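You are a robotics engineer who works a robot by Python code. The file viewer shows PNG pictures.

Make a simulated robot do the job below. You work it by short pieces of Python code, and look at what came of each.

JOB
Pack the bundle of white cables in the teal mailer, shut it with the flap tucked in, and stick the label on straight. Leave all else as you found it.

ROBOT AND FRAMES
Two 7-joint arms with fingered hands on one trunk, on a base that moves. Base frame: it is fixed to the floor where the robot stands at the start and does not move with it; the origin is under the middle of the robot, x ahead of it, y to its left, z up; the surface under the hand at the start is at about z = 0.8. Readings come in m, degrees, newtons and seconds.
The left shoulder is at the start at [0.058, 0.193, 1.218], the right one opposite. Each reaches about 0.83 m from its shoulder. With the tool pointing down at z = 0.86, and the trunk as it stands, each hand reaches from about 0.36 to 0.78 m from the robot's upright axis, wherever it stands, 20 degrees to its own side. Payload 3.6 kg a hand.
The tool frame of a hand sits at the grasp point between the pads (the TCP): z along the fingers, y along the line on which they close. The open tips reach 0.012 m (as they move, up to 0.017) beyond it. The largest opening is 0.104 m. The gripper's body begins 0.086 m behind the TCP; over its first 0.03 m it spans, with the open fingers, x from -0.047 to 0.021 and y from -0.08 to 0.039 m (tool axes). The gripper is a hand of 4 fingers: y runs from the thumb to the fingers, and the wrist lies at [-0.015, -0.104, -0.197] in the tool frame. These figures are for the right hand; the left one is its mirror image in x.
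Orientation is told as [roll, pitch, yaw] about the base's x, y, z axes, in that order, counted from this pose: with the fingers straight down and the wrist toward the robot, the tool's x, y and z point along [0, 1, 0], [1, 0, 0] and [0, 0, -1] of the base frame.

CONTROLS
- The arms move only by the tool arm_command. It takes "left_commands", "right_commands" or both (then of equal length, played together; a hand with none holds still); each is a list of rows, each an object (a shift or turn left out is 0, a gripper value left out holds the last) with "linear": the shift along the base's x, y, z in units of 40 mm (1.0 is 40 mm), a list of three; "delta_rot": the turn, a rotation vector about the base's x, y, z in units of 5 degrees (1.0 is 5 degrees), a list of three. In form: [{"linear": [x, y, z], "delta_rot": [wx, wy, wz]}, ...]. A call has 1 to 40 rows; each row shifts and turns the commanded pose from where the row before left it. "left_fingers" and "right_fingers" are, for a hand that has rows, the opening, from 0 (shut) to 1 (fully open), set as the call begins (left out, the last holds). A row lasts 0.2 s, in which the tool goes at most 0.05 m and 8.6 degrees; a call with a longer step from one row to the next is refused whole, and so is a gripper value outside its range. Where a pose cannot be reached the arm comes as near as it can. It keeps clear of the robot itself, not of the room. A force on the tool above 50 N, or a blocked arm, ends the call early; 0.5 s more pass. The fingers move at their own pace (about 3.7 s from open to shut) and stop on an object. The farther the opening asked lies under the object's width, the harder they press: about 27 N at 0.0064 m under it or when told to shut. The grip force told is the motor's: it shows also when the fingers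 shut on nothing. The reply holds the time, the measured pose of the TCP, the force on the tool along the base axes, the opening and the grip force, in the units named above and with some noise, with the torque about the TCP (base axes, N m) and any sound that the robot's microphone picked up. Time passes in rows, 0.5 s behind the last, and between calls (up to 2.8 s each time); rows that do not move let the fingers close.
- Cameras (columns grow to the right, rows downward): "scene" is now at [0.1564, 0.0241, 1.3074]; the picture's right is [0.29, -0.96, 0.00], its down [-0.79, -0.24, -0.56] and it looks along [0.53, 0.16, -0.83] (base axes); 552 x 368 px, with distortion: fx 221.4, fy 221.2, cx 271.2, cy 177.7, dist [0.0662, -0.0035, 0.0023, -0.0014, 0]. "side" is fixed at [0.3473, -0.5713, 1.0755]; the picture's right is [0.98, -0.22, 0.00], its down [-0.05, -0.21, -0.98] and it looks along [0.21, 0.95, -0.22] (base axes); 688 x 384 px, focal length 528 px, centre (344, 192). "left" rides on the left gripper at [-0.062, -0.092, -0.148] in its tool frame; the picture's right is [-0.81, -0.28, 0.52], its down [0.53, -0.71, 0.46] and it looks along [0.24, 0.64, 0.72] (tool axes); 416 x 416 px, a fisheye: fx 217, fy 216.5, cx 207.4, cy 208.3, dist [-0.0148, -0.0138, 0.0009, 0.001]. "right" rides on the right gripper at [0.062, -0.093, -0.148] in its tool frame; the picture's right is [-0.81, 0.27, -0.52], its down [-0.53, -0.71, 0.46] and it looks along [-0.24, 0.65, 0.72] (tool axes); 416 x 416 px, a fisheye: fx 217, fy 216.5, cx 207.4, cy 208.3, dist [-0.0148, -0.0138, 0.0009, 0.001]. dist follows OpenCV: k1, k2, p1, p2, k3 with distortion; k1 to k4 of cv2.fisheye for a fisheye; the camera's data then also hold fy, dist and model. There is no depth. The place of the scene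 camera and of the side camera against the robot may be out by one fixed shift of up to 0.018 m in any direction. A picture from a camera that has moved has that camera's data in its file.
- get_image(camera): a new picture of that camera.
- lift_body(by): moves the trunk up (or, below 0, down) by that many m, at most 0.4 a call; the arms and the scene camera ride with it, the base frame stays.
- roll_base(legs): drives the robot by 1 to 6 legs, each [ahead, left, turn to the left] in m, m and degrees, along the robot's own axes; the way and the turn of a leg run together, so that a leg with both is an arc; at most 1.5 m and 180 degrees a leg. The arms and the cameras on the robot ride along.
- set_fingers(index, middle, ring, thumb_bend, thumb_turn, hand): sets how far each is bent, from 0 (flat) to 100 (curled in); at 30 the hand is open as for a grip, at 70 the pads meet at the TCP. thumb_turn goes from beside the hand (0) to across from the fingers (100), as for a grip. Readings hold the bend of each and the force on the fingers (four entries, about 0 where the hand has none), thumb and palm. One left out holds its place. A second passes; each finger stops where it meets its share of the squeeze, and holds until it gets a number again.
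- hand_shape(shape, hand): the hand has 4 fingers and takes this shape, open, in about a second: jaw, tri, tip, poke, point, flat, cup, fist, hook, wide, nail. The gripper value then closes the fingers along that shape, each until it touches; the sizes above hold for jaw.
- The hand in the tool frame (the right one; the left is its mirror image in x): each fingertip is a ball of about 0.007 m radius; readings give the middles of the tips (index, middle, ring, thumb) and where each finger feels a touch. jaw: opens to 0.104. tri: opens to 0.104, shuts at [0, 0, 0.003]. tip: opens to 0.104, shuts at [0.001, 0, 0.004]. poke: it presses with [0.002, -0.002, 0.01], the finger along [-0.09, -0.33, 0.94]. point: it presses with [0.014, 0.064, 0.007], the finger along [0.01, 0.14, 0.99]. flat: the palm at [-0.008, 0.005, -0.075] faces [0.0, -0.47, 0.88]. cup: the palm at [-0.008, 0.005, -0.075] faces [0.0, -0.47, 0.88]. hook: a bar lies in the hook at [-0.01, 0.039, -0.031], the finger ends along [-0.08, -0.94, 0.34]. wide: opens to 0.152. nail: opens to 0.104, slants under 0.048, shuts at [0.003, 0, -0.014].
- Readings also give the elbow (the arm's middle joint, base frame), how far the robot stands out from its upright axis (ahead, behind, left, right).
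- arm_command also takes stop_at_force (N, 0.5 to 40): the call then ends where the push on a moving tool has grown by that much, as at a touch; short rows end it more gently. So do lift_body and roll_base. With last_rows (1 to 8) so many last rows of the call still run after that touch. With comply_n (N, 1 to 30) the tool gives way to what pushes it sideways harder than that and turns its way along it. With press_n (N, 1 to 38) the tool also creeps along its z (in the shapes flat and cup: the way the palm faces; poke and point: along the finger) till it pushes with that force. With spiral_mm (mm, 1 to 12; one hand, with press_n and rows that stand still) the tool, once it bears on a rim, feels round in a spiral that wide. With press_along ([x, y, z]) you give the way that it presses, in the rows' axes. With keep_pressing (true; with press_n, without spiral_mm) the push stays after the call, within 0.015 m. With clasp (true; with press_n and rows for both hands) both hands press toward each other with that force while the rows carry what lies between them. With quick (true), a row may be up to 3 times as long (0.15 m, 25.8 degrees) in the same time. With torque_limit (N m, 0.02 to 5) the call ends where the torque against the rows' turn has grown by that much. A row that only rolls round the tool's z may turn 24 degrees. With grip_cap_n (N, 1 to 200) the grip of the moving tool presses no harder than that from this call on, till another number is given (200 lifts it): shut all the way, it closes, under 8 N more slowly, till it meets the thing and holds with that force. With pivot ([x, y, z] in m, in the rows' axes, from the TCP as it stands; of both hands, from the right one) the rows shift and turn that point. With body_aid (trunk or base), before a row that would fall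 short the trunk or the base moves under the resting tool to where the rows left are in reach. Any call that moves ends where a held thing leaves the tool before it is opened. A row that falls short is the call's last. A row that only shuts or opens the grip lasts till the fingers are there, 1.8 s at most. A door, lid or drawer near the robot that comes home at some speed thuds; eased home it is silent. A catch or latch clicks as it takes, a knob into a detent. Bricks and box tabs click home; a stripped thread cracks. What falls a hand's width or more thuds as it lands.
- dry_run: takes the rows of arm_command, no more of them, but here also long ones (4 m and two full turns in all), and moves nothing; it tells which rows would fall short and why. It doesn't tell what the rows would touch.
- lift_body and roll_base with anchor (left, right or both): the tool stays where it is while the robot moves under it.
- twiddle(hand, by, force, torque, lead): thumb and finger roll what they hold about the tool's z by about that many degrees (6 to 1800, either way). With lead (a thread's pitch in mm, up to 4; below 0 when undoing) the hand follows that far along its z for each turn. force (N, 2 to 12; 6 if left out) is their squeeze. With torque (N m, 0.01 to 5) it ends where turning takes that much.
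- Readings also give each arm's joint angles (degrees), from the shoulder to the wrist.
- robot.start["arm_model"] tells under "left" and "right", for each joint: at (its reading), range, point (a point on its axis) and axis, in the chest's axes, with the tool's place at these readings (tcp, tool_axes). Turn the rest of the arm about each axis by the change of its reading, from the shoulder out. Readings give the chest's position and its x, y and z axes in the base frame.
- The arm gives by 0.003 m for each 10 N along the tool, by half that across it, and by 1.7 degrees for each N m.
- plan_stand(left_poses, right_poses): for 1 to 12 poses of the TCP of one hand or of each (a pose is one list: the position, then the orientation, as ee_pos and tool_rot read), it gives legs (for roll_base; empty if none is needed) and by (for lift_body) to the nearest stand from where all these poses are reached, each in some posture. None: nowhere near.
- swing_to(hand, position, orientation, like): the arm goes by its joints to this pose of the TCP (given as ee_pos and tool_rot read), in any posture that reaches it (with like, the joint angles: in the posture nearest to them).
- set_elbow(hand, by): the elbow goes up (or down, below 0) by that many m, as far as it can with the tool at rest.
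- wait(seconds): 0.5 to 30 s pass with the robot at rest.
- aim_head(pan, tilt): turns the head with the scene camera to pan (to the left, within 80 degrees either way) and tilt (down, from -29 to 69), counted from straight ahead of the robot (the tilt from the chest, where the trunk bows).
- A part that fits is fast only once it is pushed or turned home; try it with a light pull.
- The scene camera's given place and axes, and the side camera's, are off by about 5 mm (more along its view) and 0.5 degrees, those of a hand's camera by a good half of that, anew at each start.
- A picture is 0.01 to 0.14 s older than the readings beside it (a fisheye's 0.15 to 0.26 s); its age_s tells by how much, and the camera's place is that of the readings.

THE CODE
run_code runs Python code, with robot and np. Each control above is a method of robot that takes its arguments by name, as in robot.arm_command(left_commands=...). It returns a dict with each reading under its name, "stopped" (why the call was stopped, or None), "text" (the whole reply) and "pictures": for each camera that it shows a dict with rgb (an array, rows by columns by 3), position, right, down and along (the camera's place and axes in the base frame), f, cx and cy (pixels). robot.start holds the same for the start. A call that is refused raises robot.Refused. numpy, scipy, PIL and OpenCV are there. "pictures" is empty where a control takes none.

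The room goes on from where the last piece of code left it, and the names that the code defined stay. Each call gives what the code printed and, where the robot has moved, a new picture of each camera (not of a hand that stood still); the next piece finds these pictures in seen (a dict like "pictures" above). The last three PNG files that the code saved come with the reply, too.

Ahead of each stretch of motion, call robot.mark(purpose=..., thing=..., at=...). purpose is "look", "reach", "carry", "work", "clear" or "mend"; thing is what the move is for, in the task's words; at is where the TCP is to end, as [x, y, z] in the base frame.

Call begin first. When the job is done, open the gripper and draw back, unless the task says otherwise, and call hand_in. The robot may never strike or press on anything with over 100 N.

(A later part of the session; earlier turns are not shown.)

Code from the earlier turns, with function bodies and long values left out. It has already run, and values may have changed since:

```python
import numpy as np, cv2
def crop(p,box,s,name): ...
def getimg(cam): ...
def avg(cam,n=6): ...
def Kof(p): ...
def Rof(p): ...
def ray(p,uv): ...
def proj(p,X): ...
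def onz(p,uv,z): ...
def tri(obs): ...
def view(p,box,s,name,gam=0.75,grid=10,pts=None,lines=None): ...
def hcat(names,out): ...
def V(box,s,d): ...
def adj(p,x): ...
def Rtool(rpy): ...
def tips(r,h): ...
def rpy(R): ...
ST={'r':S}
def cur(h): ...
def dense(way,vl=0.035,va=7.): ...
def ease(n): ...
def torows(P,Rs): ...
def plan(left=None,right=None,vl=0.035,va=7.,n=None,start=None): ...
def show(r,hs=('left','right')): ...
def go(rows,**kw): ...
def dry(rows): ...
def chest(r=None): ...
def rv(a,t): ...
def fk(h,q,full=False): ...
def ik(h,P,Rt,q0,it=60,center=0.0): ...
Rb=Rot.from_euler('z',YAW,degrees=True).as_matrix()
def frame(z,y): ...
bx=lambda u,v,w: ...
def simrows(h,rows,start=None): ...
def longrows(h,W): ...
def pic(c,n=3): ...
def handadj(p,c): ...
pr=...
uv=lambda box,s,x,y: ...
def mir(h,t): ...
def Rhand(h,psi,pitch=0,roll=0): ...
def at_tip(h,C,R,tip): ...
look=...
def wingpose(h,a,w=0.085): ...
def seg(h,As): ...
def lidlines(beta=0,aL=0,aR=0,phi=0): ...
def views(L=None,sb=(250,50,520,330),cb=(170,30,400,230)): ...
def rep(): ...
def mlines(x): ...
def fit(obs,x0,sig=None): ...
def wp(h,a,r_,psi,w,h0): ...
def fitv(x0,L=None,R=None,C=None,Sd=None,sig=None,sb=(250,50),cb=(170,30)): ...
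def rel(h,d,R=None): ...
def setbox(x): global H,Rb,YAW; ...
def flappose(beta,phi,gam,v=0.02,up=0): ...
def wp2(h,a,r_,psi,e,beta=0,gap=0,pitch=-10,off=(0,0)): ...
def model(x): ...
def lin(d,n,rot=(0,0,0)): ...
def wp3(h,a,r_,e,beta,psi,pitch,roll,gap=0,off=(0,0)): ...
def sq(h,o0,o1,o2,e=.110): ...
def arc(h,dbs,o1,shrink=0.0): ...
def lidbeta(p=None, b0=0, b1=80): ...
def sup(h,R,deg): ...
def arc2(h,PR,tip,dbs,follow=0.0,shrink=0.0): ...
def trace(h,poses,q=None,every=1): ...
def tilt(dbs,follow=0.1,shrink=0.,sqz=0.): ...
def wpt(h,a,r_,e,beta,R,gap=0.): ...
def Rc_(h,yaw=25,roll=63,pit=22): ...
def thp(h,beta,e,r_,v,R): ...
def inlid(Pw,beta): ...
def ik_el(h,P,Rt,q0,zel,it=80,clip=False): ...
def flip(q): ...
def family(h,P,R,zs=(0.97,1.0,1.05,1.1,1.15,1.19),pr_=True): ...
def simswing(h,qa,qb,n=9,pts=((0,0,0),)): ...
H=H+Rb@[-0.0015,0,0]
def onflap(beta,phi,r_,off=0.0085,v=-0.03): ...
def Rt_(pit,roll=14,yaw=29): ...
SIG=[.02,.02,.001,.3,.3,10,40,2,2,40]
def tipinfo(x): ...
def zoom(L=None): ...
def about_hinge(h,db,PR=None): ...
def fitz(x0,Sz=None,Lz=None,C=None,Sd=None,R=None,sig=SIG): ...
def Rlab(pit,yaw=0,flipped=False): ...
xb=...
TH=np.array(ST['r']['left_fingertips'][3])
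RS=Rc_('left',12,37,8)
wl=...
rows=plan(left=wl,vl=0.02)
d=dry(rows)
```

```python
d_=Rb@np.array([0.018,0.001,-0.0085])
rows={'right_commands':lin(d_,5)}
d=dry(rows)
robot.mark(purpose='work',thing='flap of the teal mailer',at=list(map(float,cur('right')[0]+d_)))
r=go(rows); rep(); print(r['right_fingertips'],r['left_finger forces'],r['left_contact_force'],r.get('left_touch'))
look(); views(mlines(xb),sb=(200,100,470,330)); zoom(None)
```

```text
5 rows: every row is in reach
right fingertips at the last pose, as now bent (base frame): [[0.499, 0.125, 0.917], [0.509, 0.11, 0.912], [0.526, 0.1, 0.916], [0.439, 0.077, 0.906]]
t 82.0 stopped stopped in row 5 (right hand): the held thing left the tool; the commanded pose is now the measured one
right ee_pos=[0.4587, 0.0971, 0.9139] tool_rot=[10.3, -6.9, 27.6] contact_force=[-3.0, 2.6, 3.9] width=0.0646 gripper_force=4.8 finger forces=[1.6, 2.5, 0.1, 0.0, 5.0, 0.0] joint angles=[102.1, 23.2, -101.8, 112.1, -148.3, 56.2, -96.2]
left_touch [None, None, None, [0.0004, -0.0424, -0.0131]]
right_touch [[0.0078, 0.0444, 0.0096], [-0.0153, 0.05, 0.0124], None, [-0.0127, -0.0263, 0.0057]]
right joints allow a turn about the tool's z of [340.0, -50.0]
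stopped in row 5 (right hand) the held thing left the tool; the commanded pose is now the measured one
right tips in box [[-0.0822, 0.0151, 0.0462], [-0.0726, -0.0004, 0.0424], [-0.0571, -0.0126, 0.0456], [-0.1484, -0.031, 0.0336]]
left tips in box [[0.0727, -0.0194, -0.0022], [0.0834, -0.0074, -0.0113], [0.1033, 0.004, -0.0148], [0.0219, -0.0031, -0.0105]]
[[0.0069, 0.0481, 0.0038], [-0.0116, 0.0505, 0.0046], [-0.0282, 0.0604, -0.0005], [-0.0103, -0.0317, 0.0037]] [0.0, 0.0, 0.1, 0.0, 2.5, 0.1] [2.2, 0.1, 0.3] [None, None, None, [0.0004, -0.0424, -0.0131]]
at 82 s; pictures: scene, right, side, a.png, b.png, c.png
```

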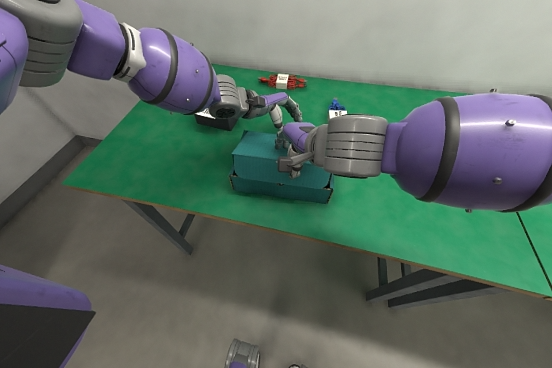

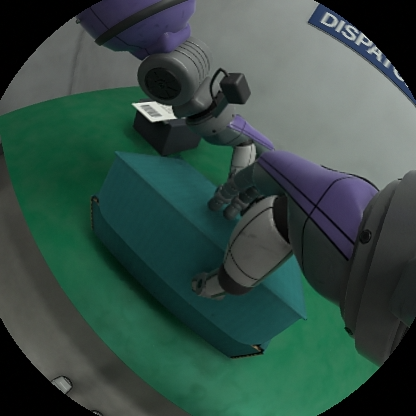

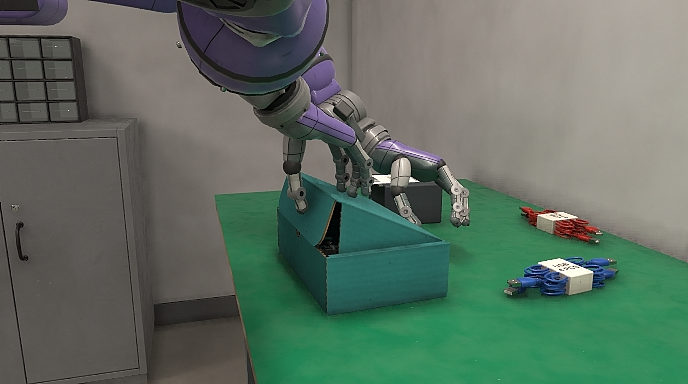

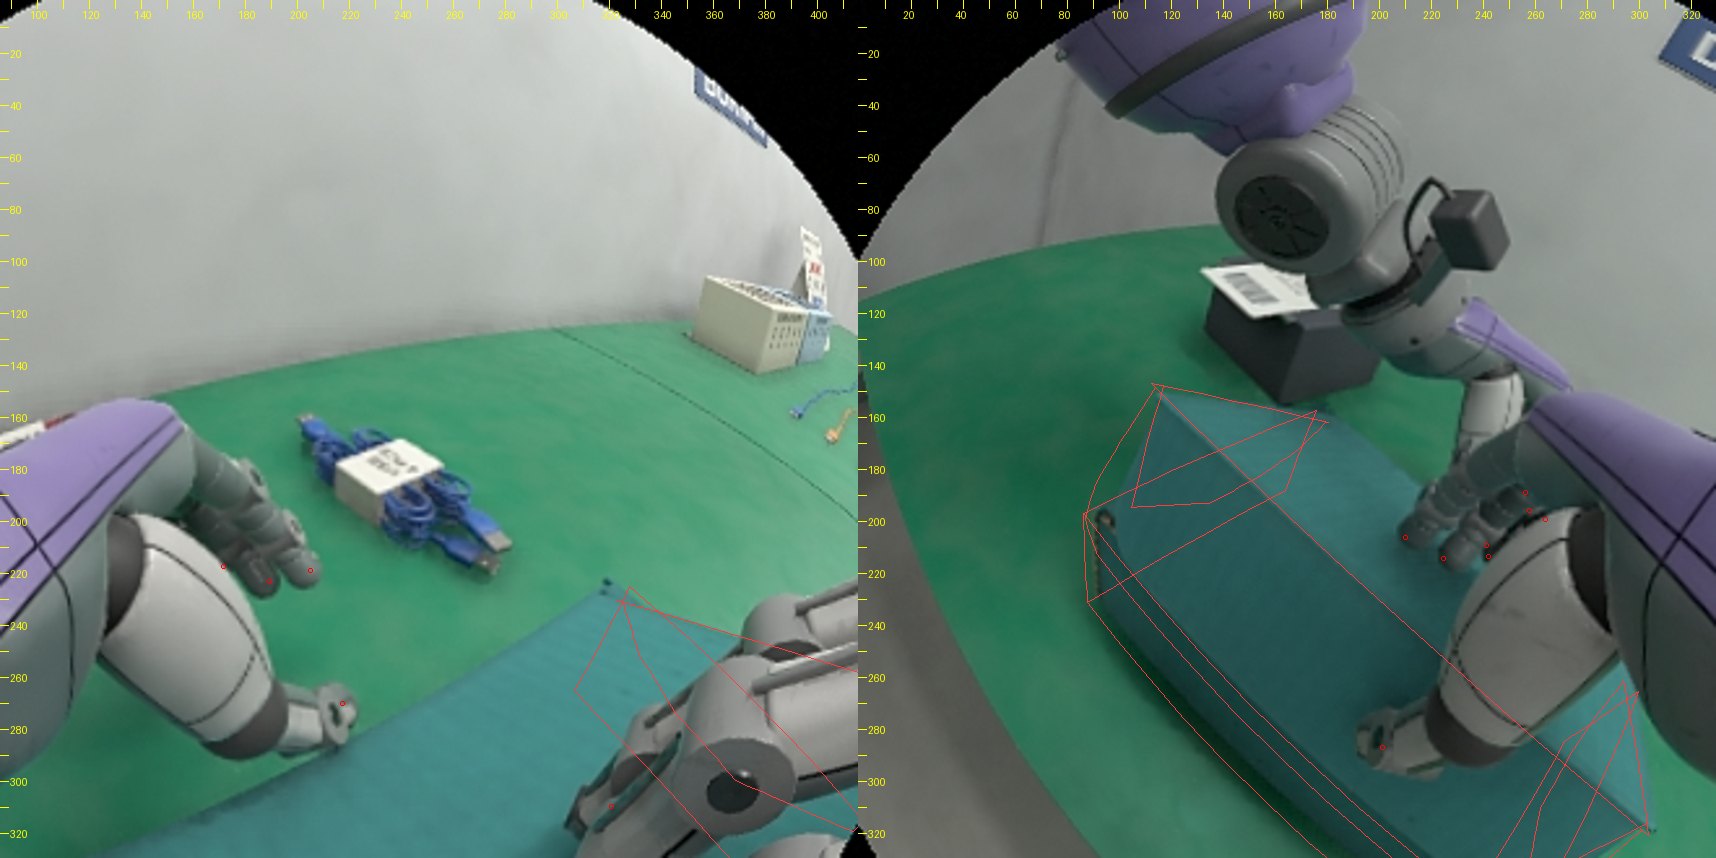

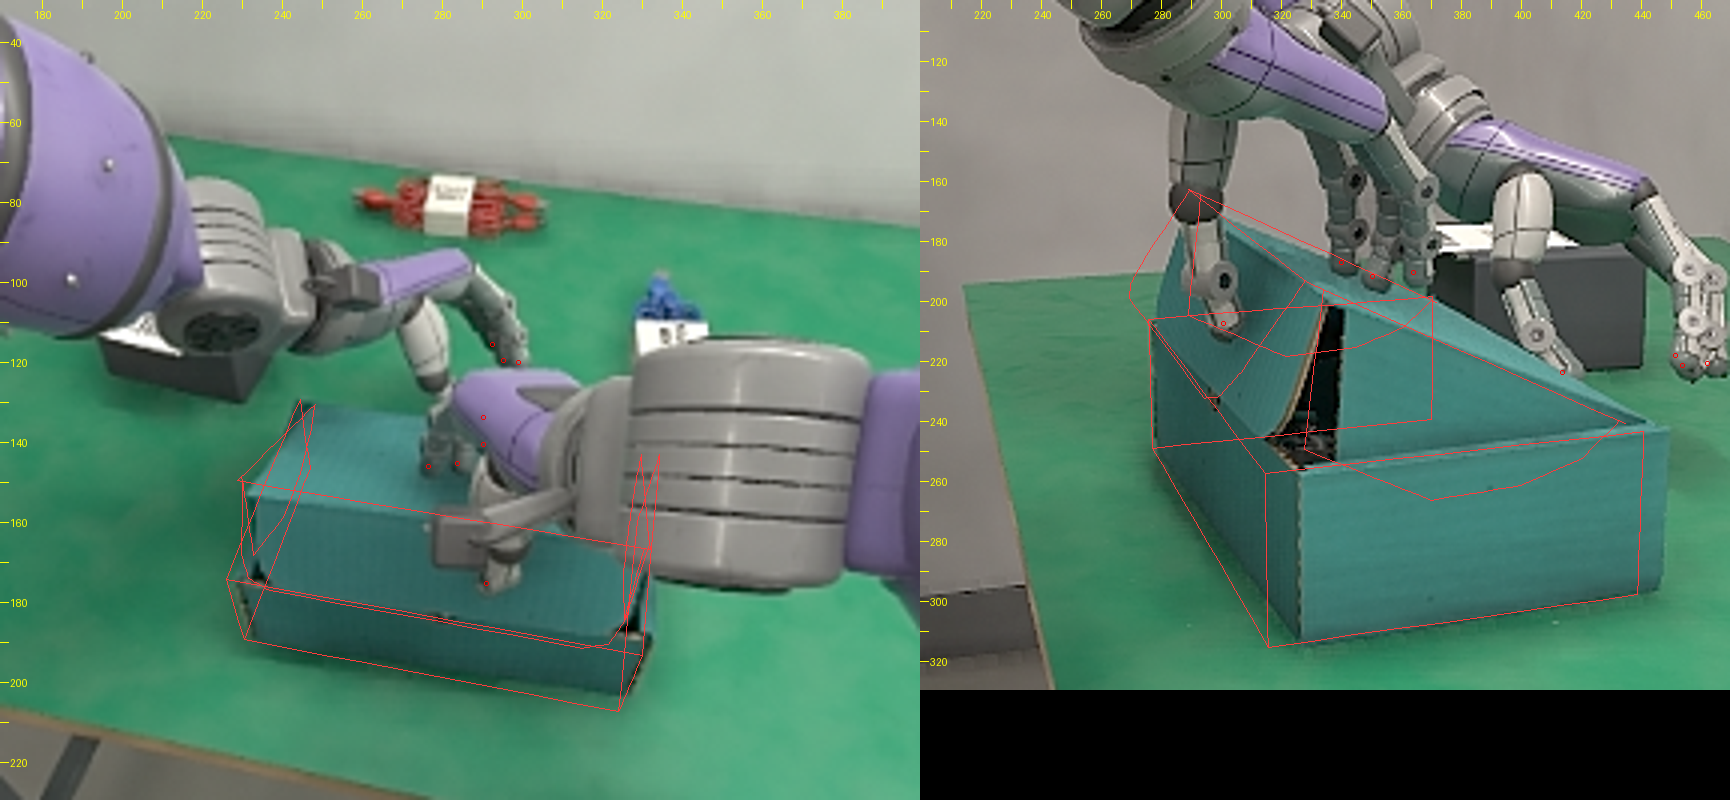

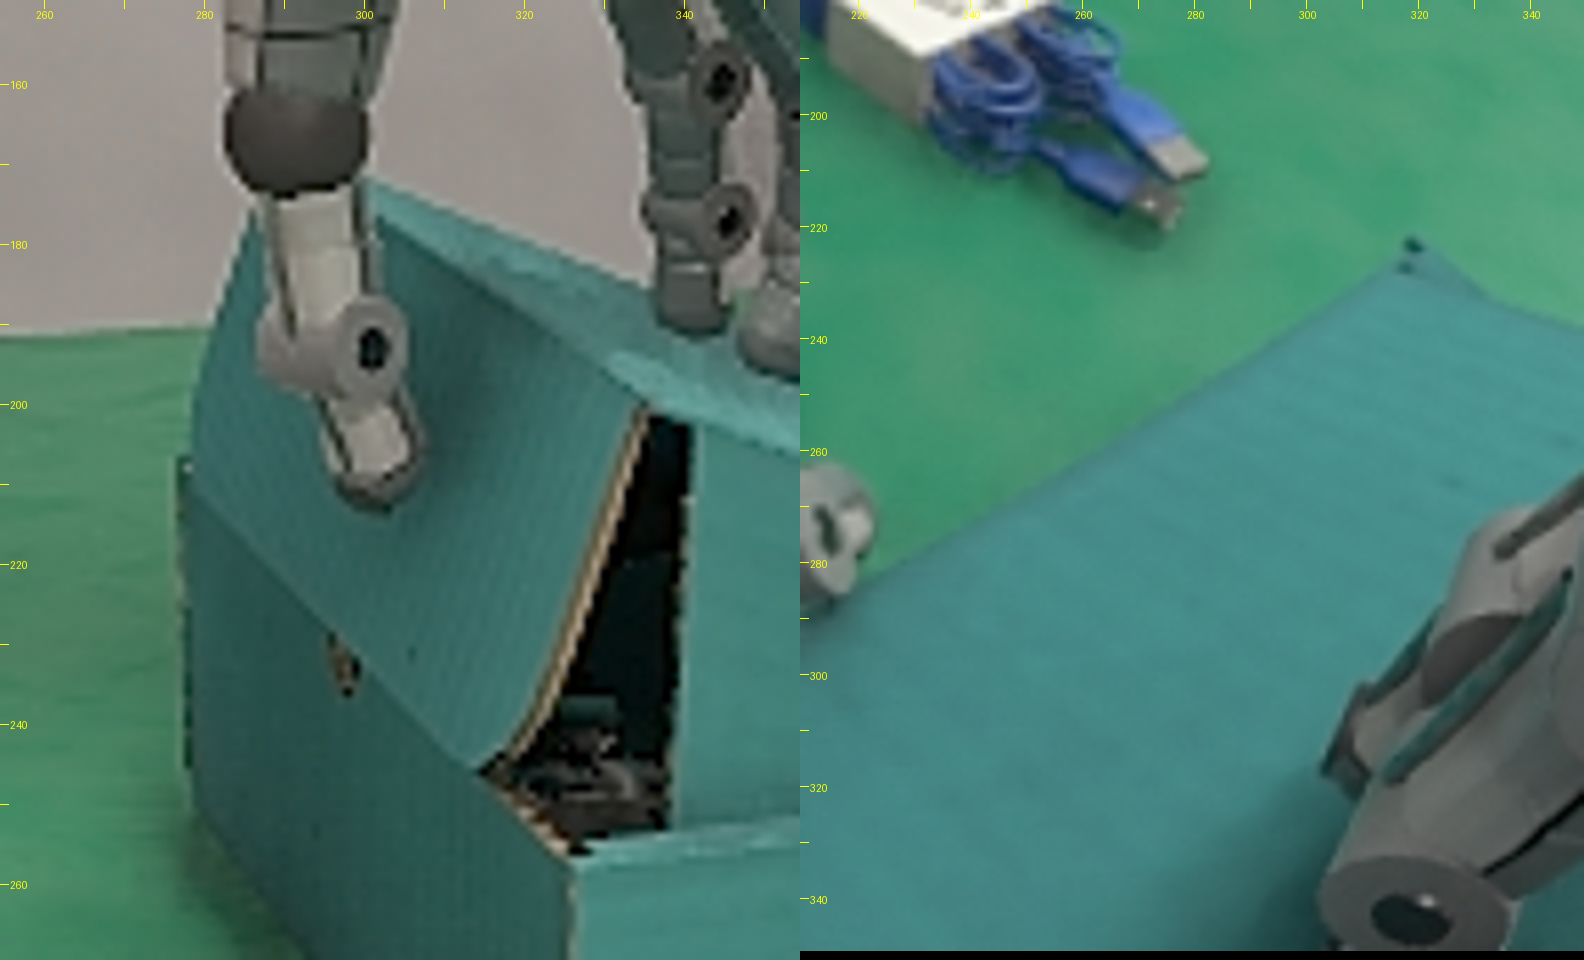

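```python
xb=fitz(xb,Sz={'FRT':(572,860),'FLT':(175,457),'FLB':(186,800),'LTR':(646,402),'TR2':(519,746),'TR3':(490,766),'TL1':(195,400)},Lz={'BRT':(1412,236)},Sd={'FRB':(1302,640),'BRT':(1670,428),'BRB':(1661,588)},C={'FLT':(236,581),'FRT':(653,638),'FRB':(632,696),'FLB':(255,638),'LTL':(252,486)},R={'FLT':(1095,510),'FLB':(1099,598),'LTL':(1160,391)})
setbox(xb); rep(); print(tipinfo(xb))
zoom(mlines(xb))
view(pr,(70,170,330,380),6,'d.png');view(pc,(220,140,340,200),12,'e.png')
```

```text
fit [ 0.5886  0.1199  0.8707 -0.0552 -0.0209  6.8499 65.8329 89.4548 90.
 95.3961] rms 1.6989829540082488
right tips in box [[-0.0894, 0.0168, 0.0462], [-0.0803, 0.0009, 0.0424], [-0.0652, -0.0118, 0.0456], [-0.1572, -0.027, 0.0336]]
left tips in box [[0.0642, -0.023, -0.0022], [0.0753, -0.0114, -0.0113], [0.0956, -0.0007, -0.0148], [0.014, -0.005, -0.0105]]
[-0.1576  0.0046]
at 82 s; pictures: c.png, d.png, e.png
```

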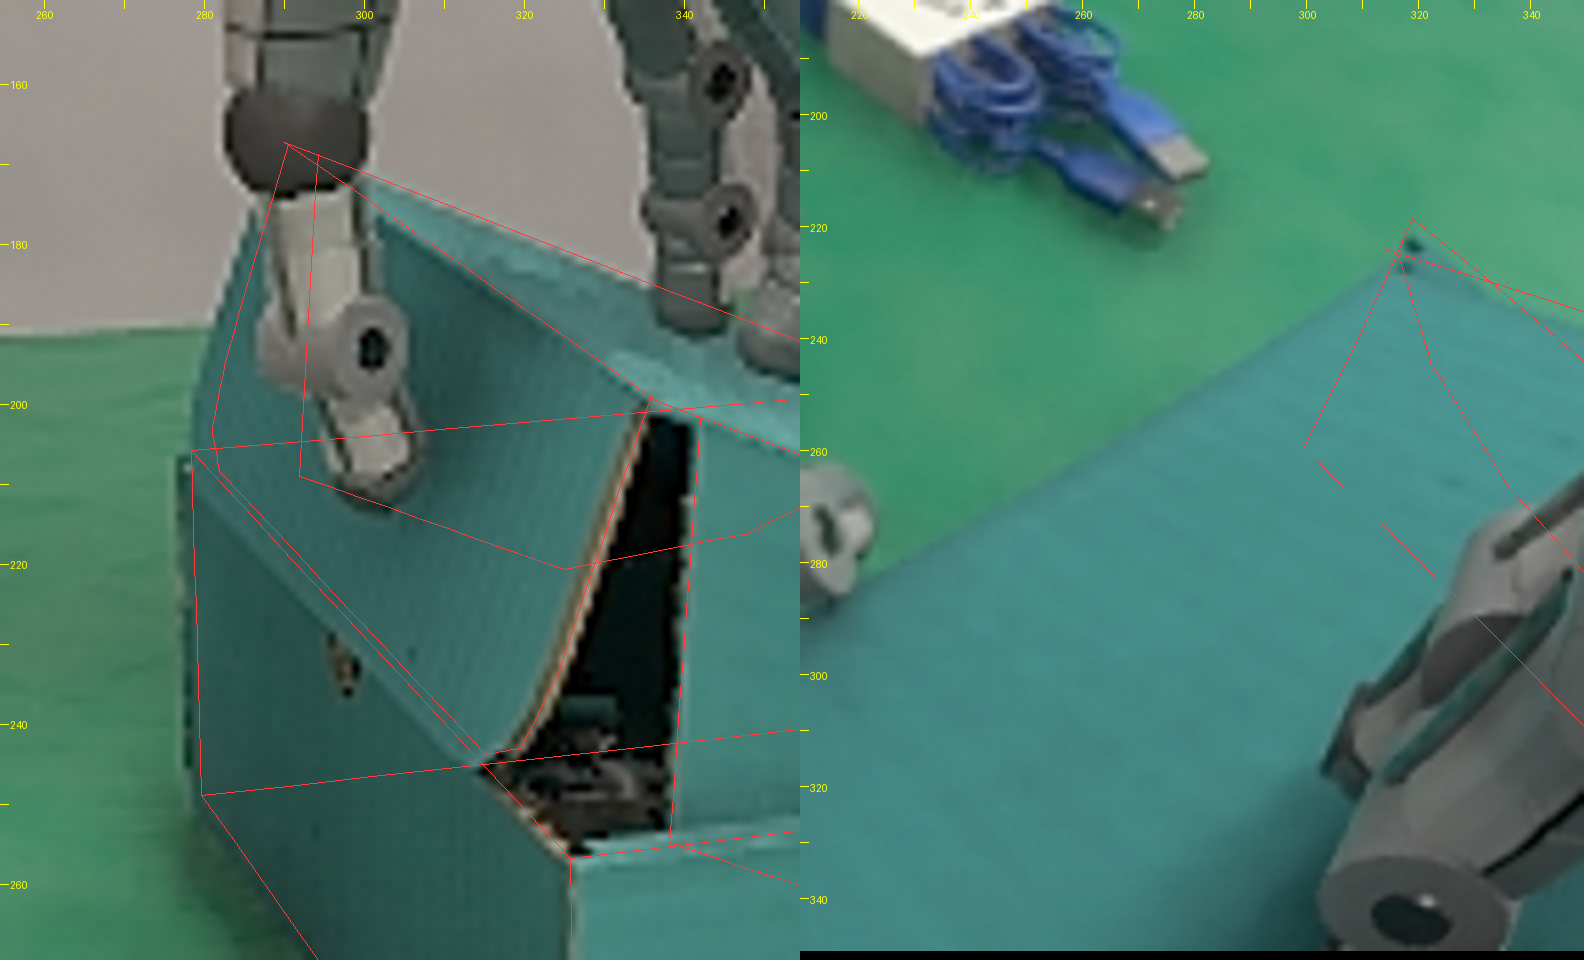

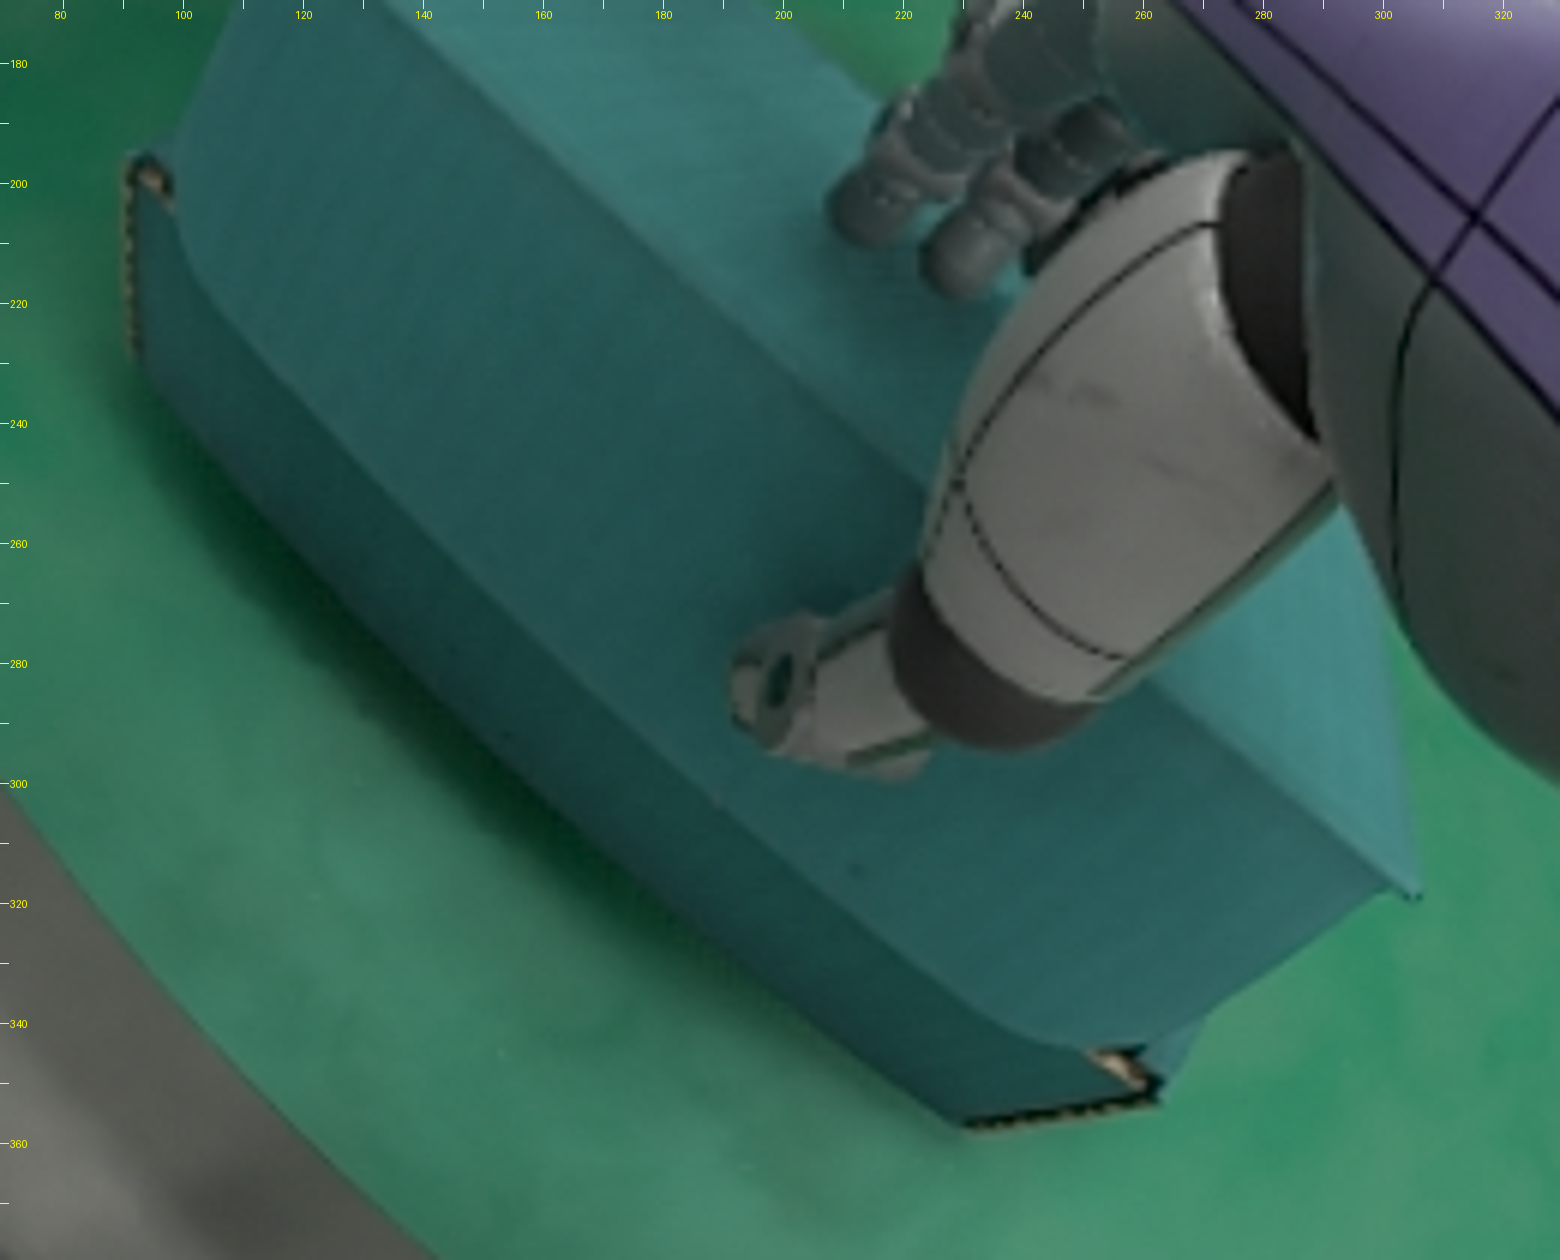

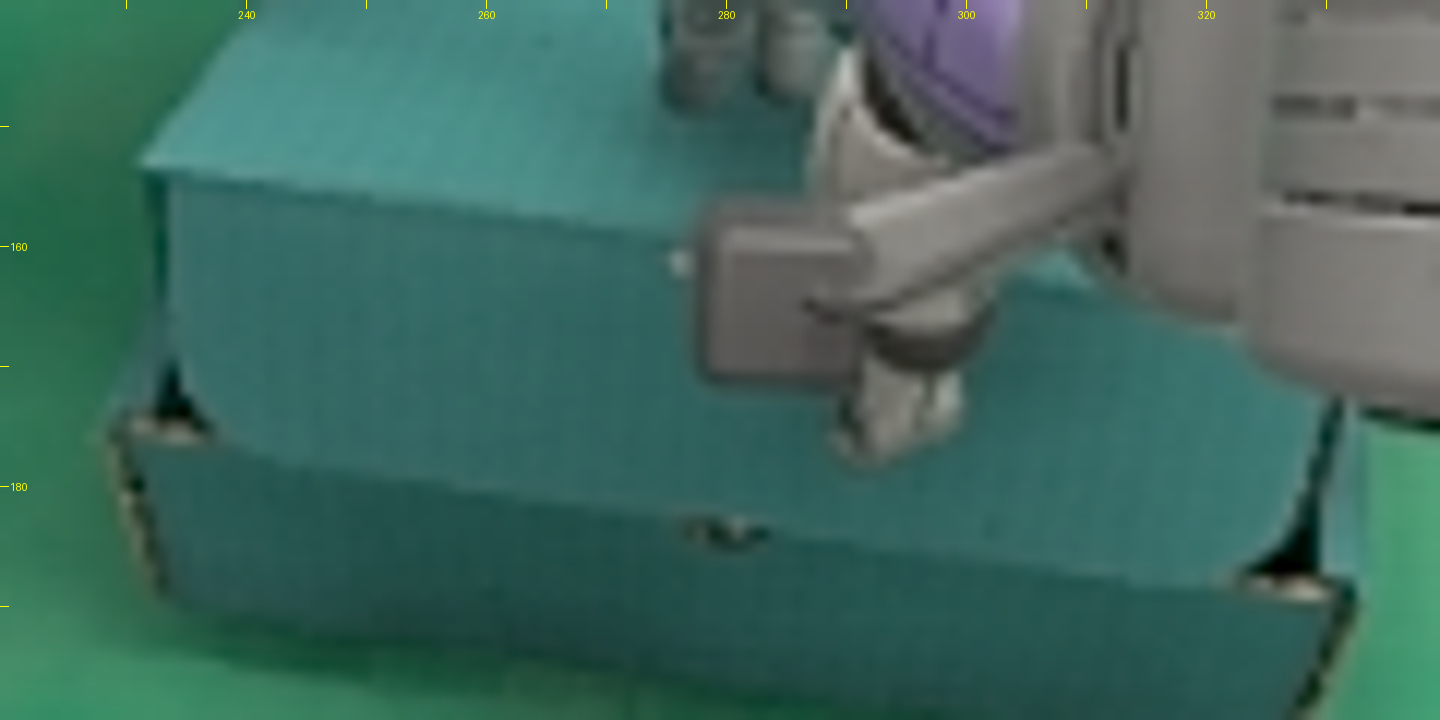

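```python
rows={'right_commands':lin(Rb@np.array([0.004,0.002,0.003]),2)+lin(Rb@np.array([0.0075,0.002,0.0005]),2)}
d=dry(rows)
r=go(rows); rep(); print(r['right_fingertips'],r['left_finger forces'],r['left_contact_force'],r.get('left_touch'))
look(); views(mlines(xb),sb=(200,100,470,330)); zoom(None)
```

```text
4 rows: every row is in reach
right fingertips at the last pose, as now bent (base frame): [[0.508, 0.129, 0.918], [0.52, 0.114, 0.915], [0.536, 0.104, 0.918], [0.448, 0.078, 0.907]]
t 83.7 stopped stopped in row 4 (right hand): the held thing left the tool; the commanded pose is now the measured one
right ee_pos=[0.4661, 0.0986, 0.9156] tool_rot=[10.2, -6.2, 27.8] contact_force=[-3.8, -0.5, 1.1] width=0.0665 gripper_force=2.2 finger forces=[0.1, 0.0, 0.0, 0.0, 5.1, 0.1] joint angles=[103.0, 22.3, -101.6, 110.0, -145.9, 55.2, -97.8]
left_touch [None, None, None, [0.0005, -0.0388, -0.0111]]
right_touch [None, None, None, [-0.0111, -0.0252, 0.0043]]
right joints allow a turn about the tool's z of [340.0, -40.0]
stopped in row 4 (right hand) the held thing left the tool; the commanded pose is now the measured one
right tips in box [[-0.0809, 0.0168, 0.0467], [-0.0751, 0.0022, 0.0456], [-0.0577, -0.0109, 0.0466], [-0.1492, -0.0248, 0.0376]]
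left tips in box [[0.0631, -0.0238, -0.0005], [0.0742, -0.0122, -0.0096], [0.0945, -0.0015, -0.0132], [0.014, -0.0054, -0.0089]]
[[0.0057, 0.0487, 0.0043], [-0.01, 0.0488, 0.0026], [-0.0282, 0.0604, -0.0005], [-0.0086, -0.0305, 0.0022]] [0.1, 0.0, 0.0, 0.1, 4.7, 0.0] [2.8, 0.7, 3.4] [None, None, None, [0.0005, -0.0388, -0.0111]]
at 84 s; pictures: scene, right, side, a.png, b.png, c.png
```

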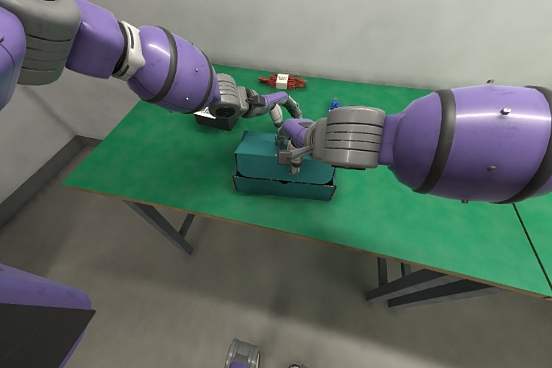

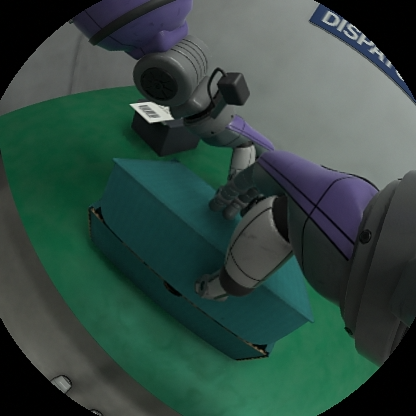

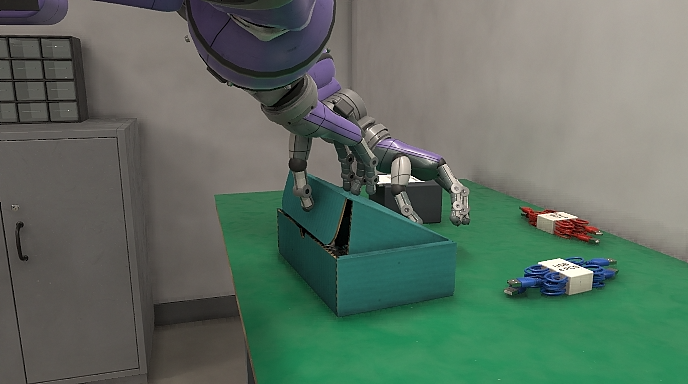

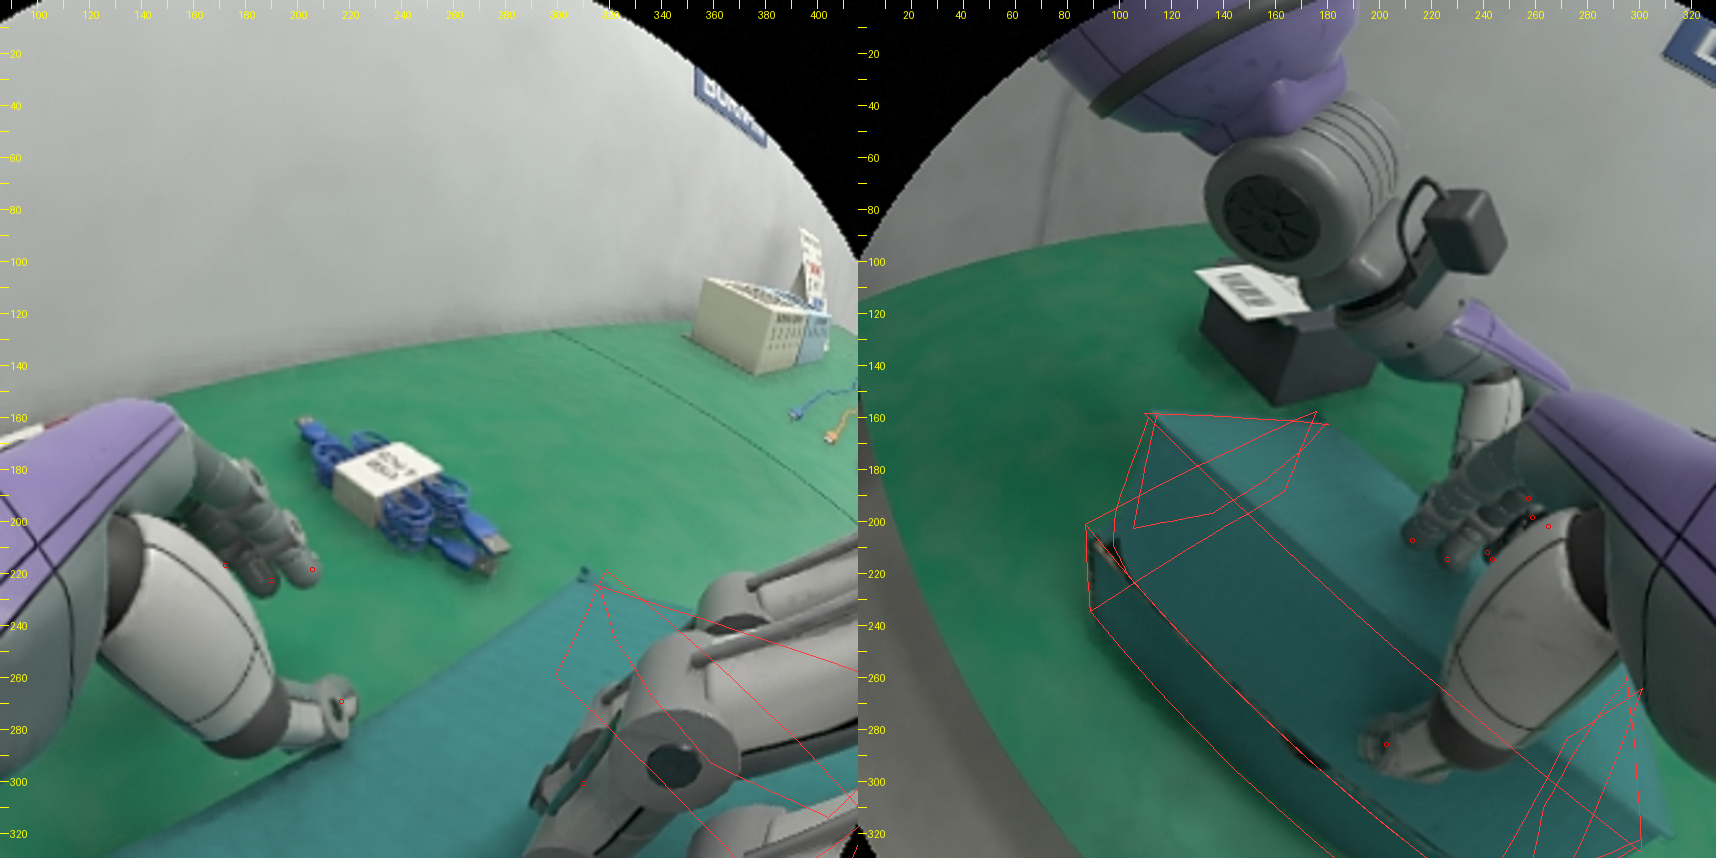

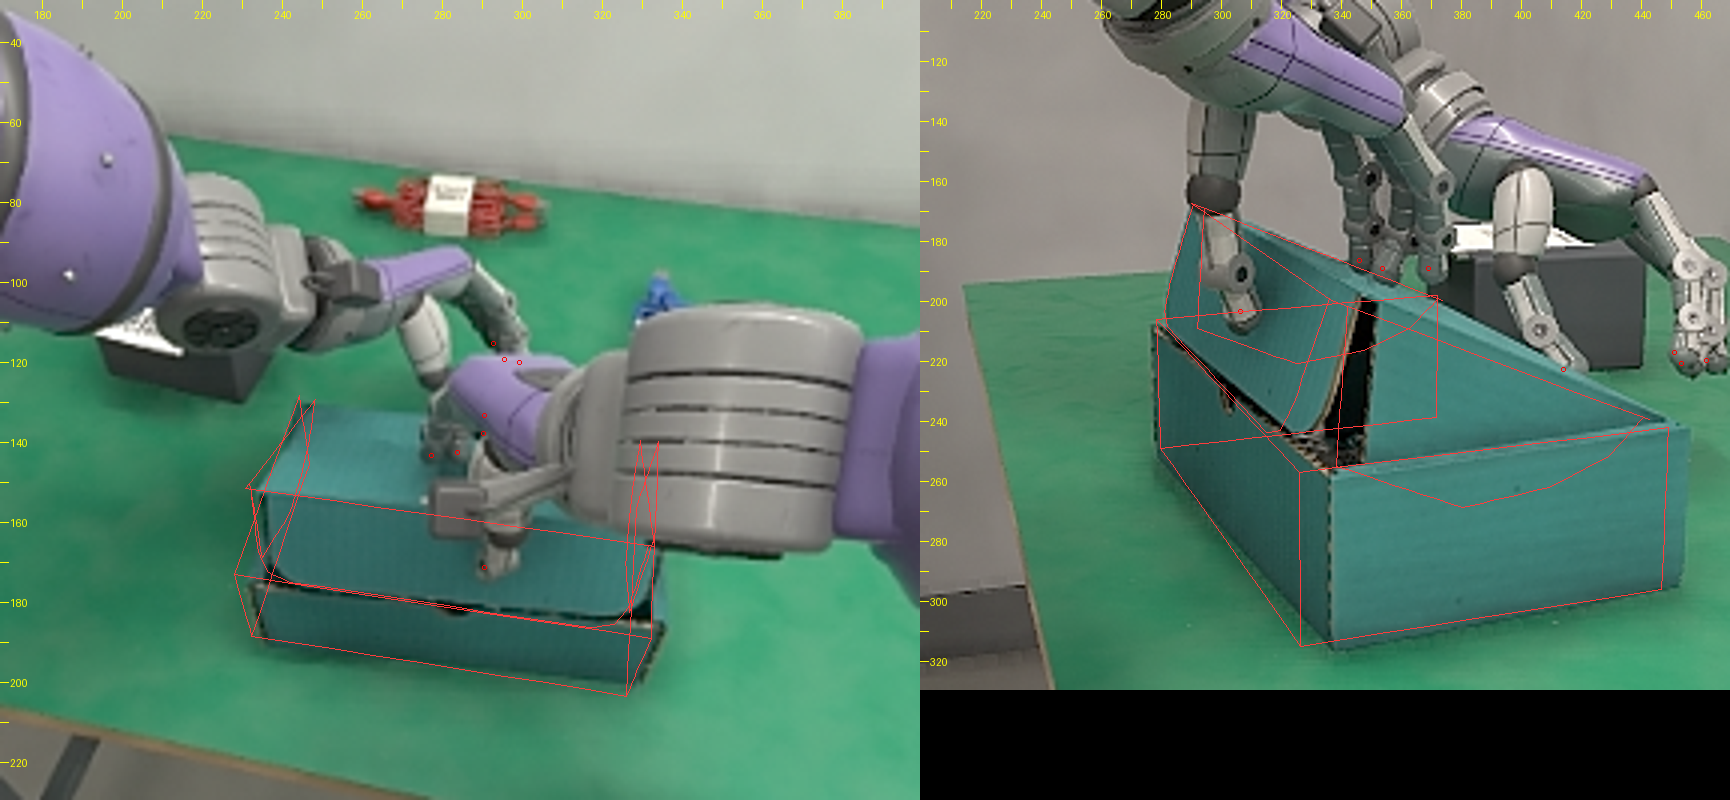

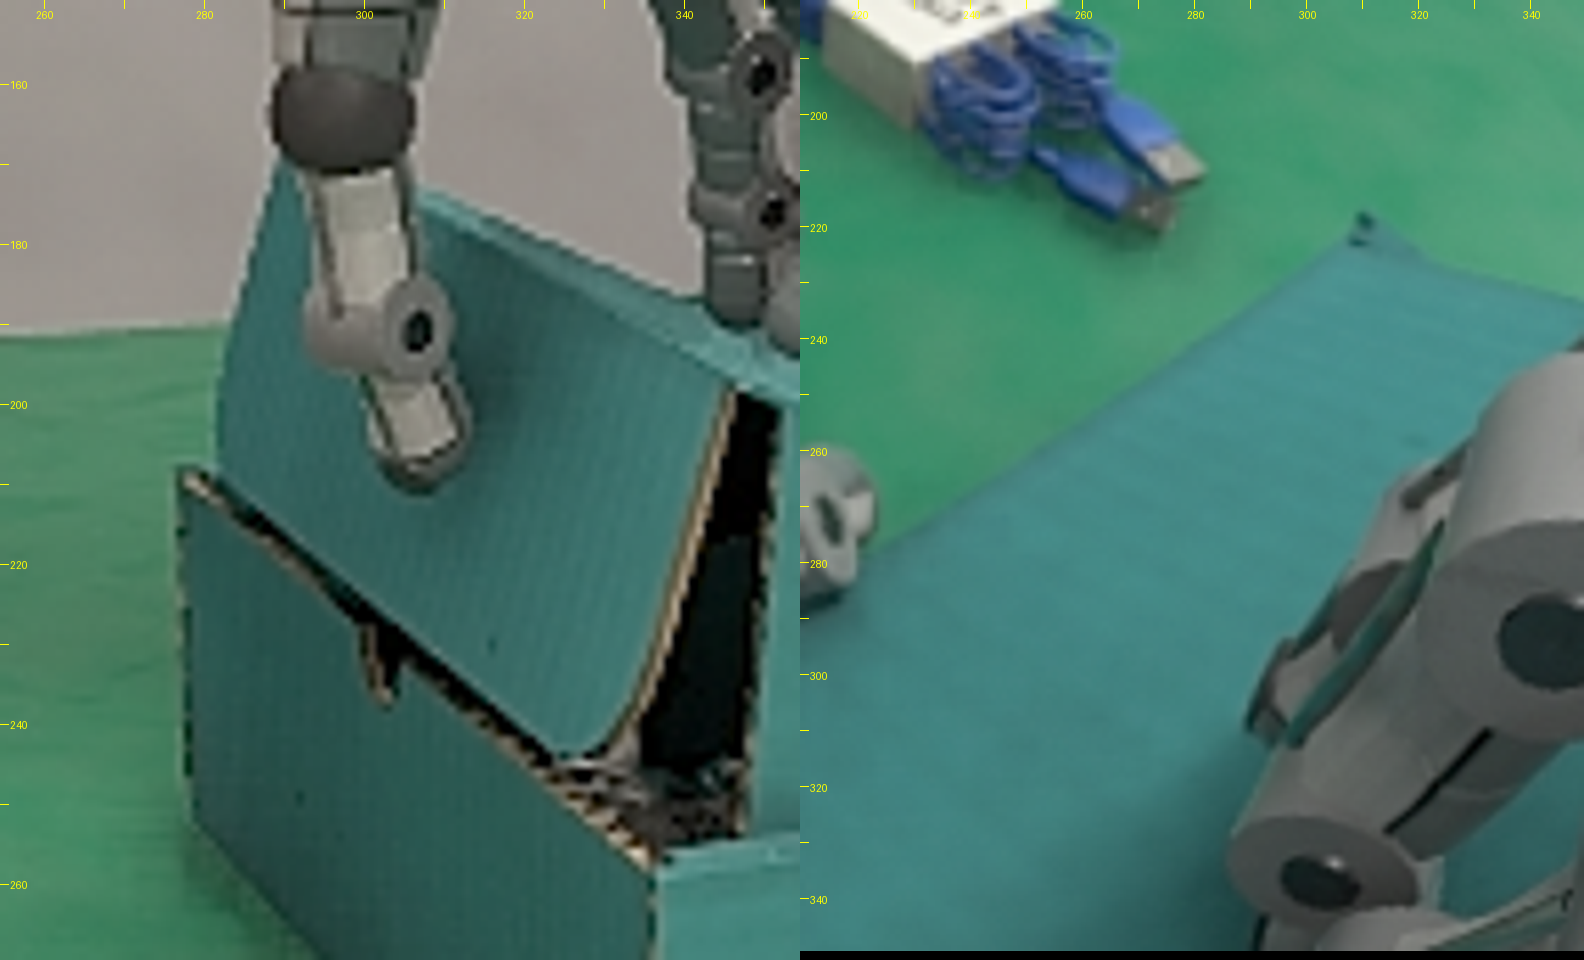

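```python
xb=fitz(xb,Sz={'FRT':(656,874),'FLT':(176,468),'FLB':(186,815),'LTR':(735,389),'TR2':(616,738),'TR3':(574,757),'TL1':(219,400)},Lz={'BRT':(1362,210)},Sd={'FRB':(1334,650),'BRT':(1691,425),'BRB':(1682,586)},C={'FLT':(248,584),'FRT':(666,626),'FRB':(642,682),'FLB':(266,641),'LTL':(258,488)},R={'FLT':(1089,537),'FLB':(1091,610),'LTL':(1152,411)})
setbox(xb); rep(); print(tipinfo(xb))
zoom(mlines(xb))
view(pr,(70,170,330,380),6,'d.png',lines=mlines(xb));view(pc,(220,140,340,200),12,'e.png')
```

```text
fit [ 0.5917  0.1223  0.8702  0.0641 -0.0453 10.1157 64.6255 89.4548 90.
 98.0148] rms 1.586548041888068
right tips in box [[-0.0833, 0.0196, 0.0467], [-0.0783, 0.0046, 0.0456], [-0.0617, -0.0094, 0.0466], [-0.1539, -0.0181, 0.0376]]
left tips in box [[0.0582, -0.0291, -0.0005], [0.0699, -0.0182, -0.0096], [0.0908, -0.0087, -0.0132], [0.0102, -0.008, -0.0089]]
[-0.1549  0.007 ]
at 84 s; pictures: c.png, d.png, e.png
```

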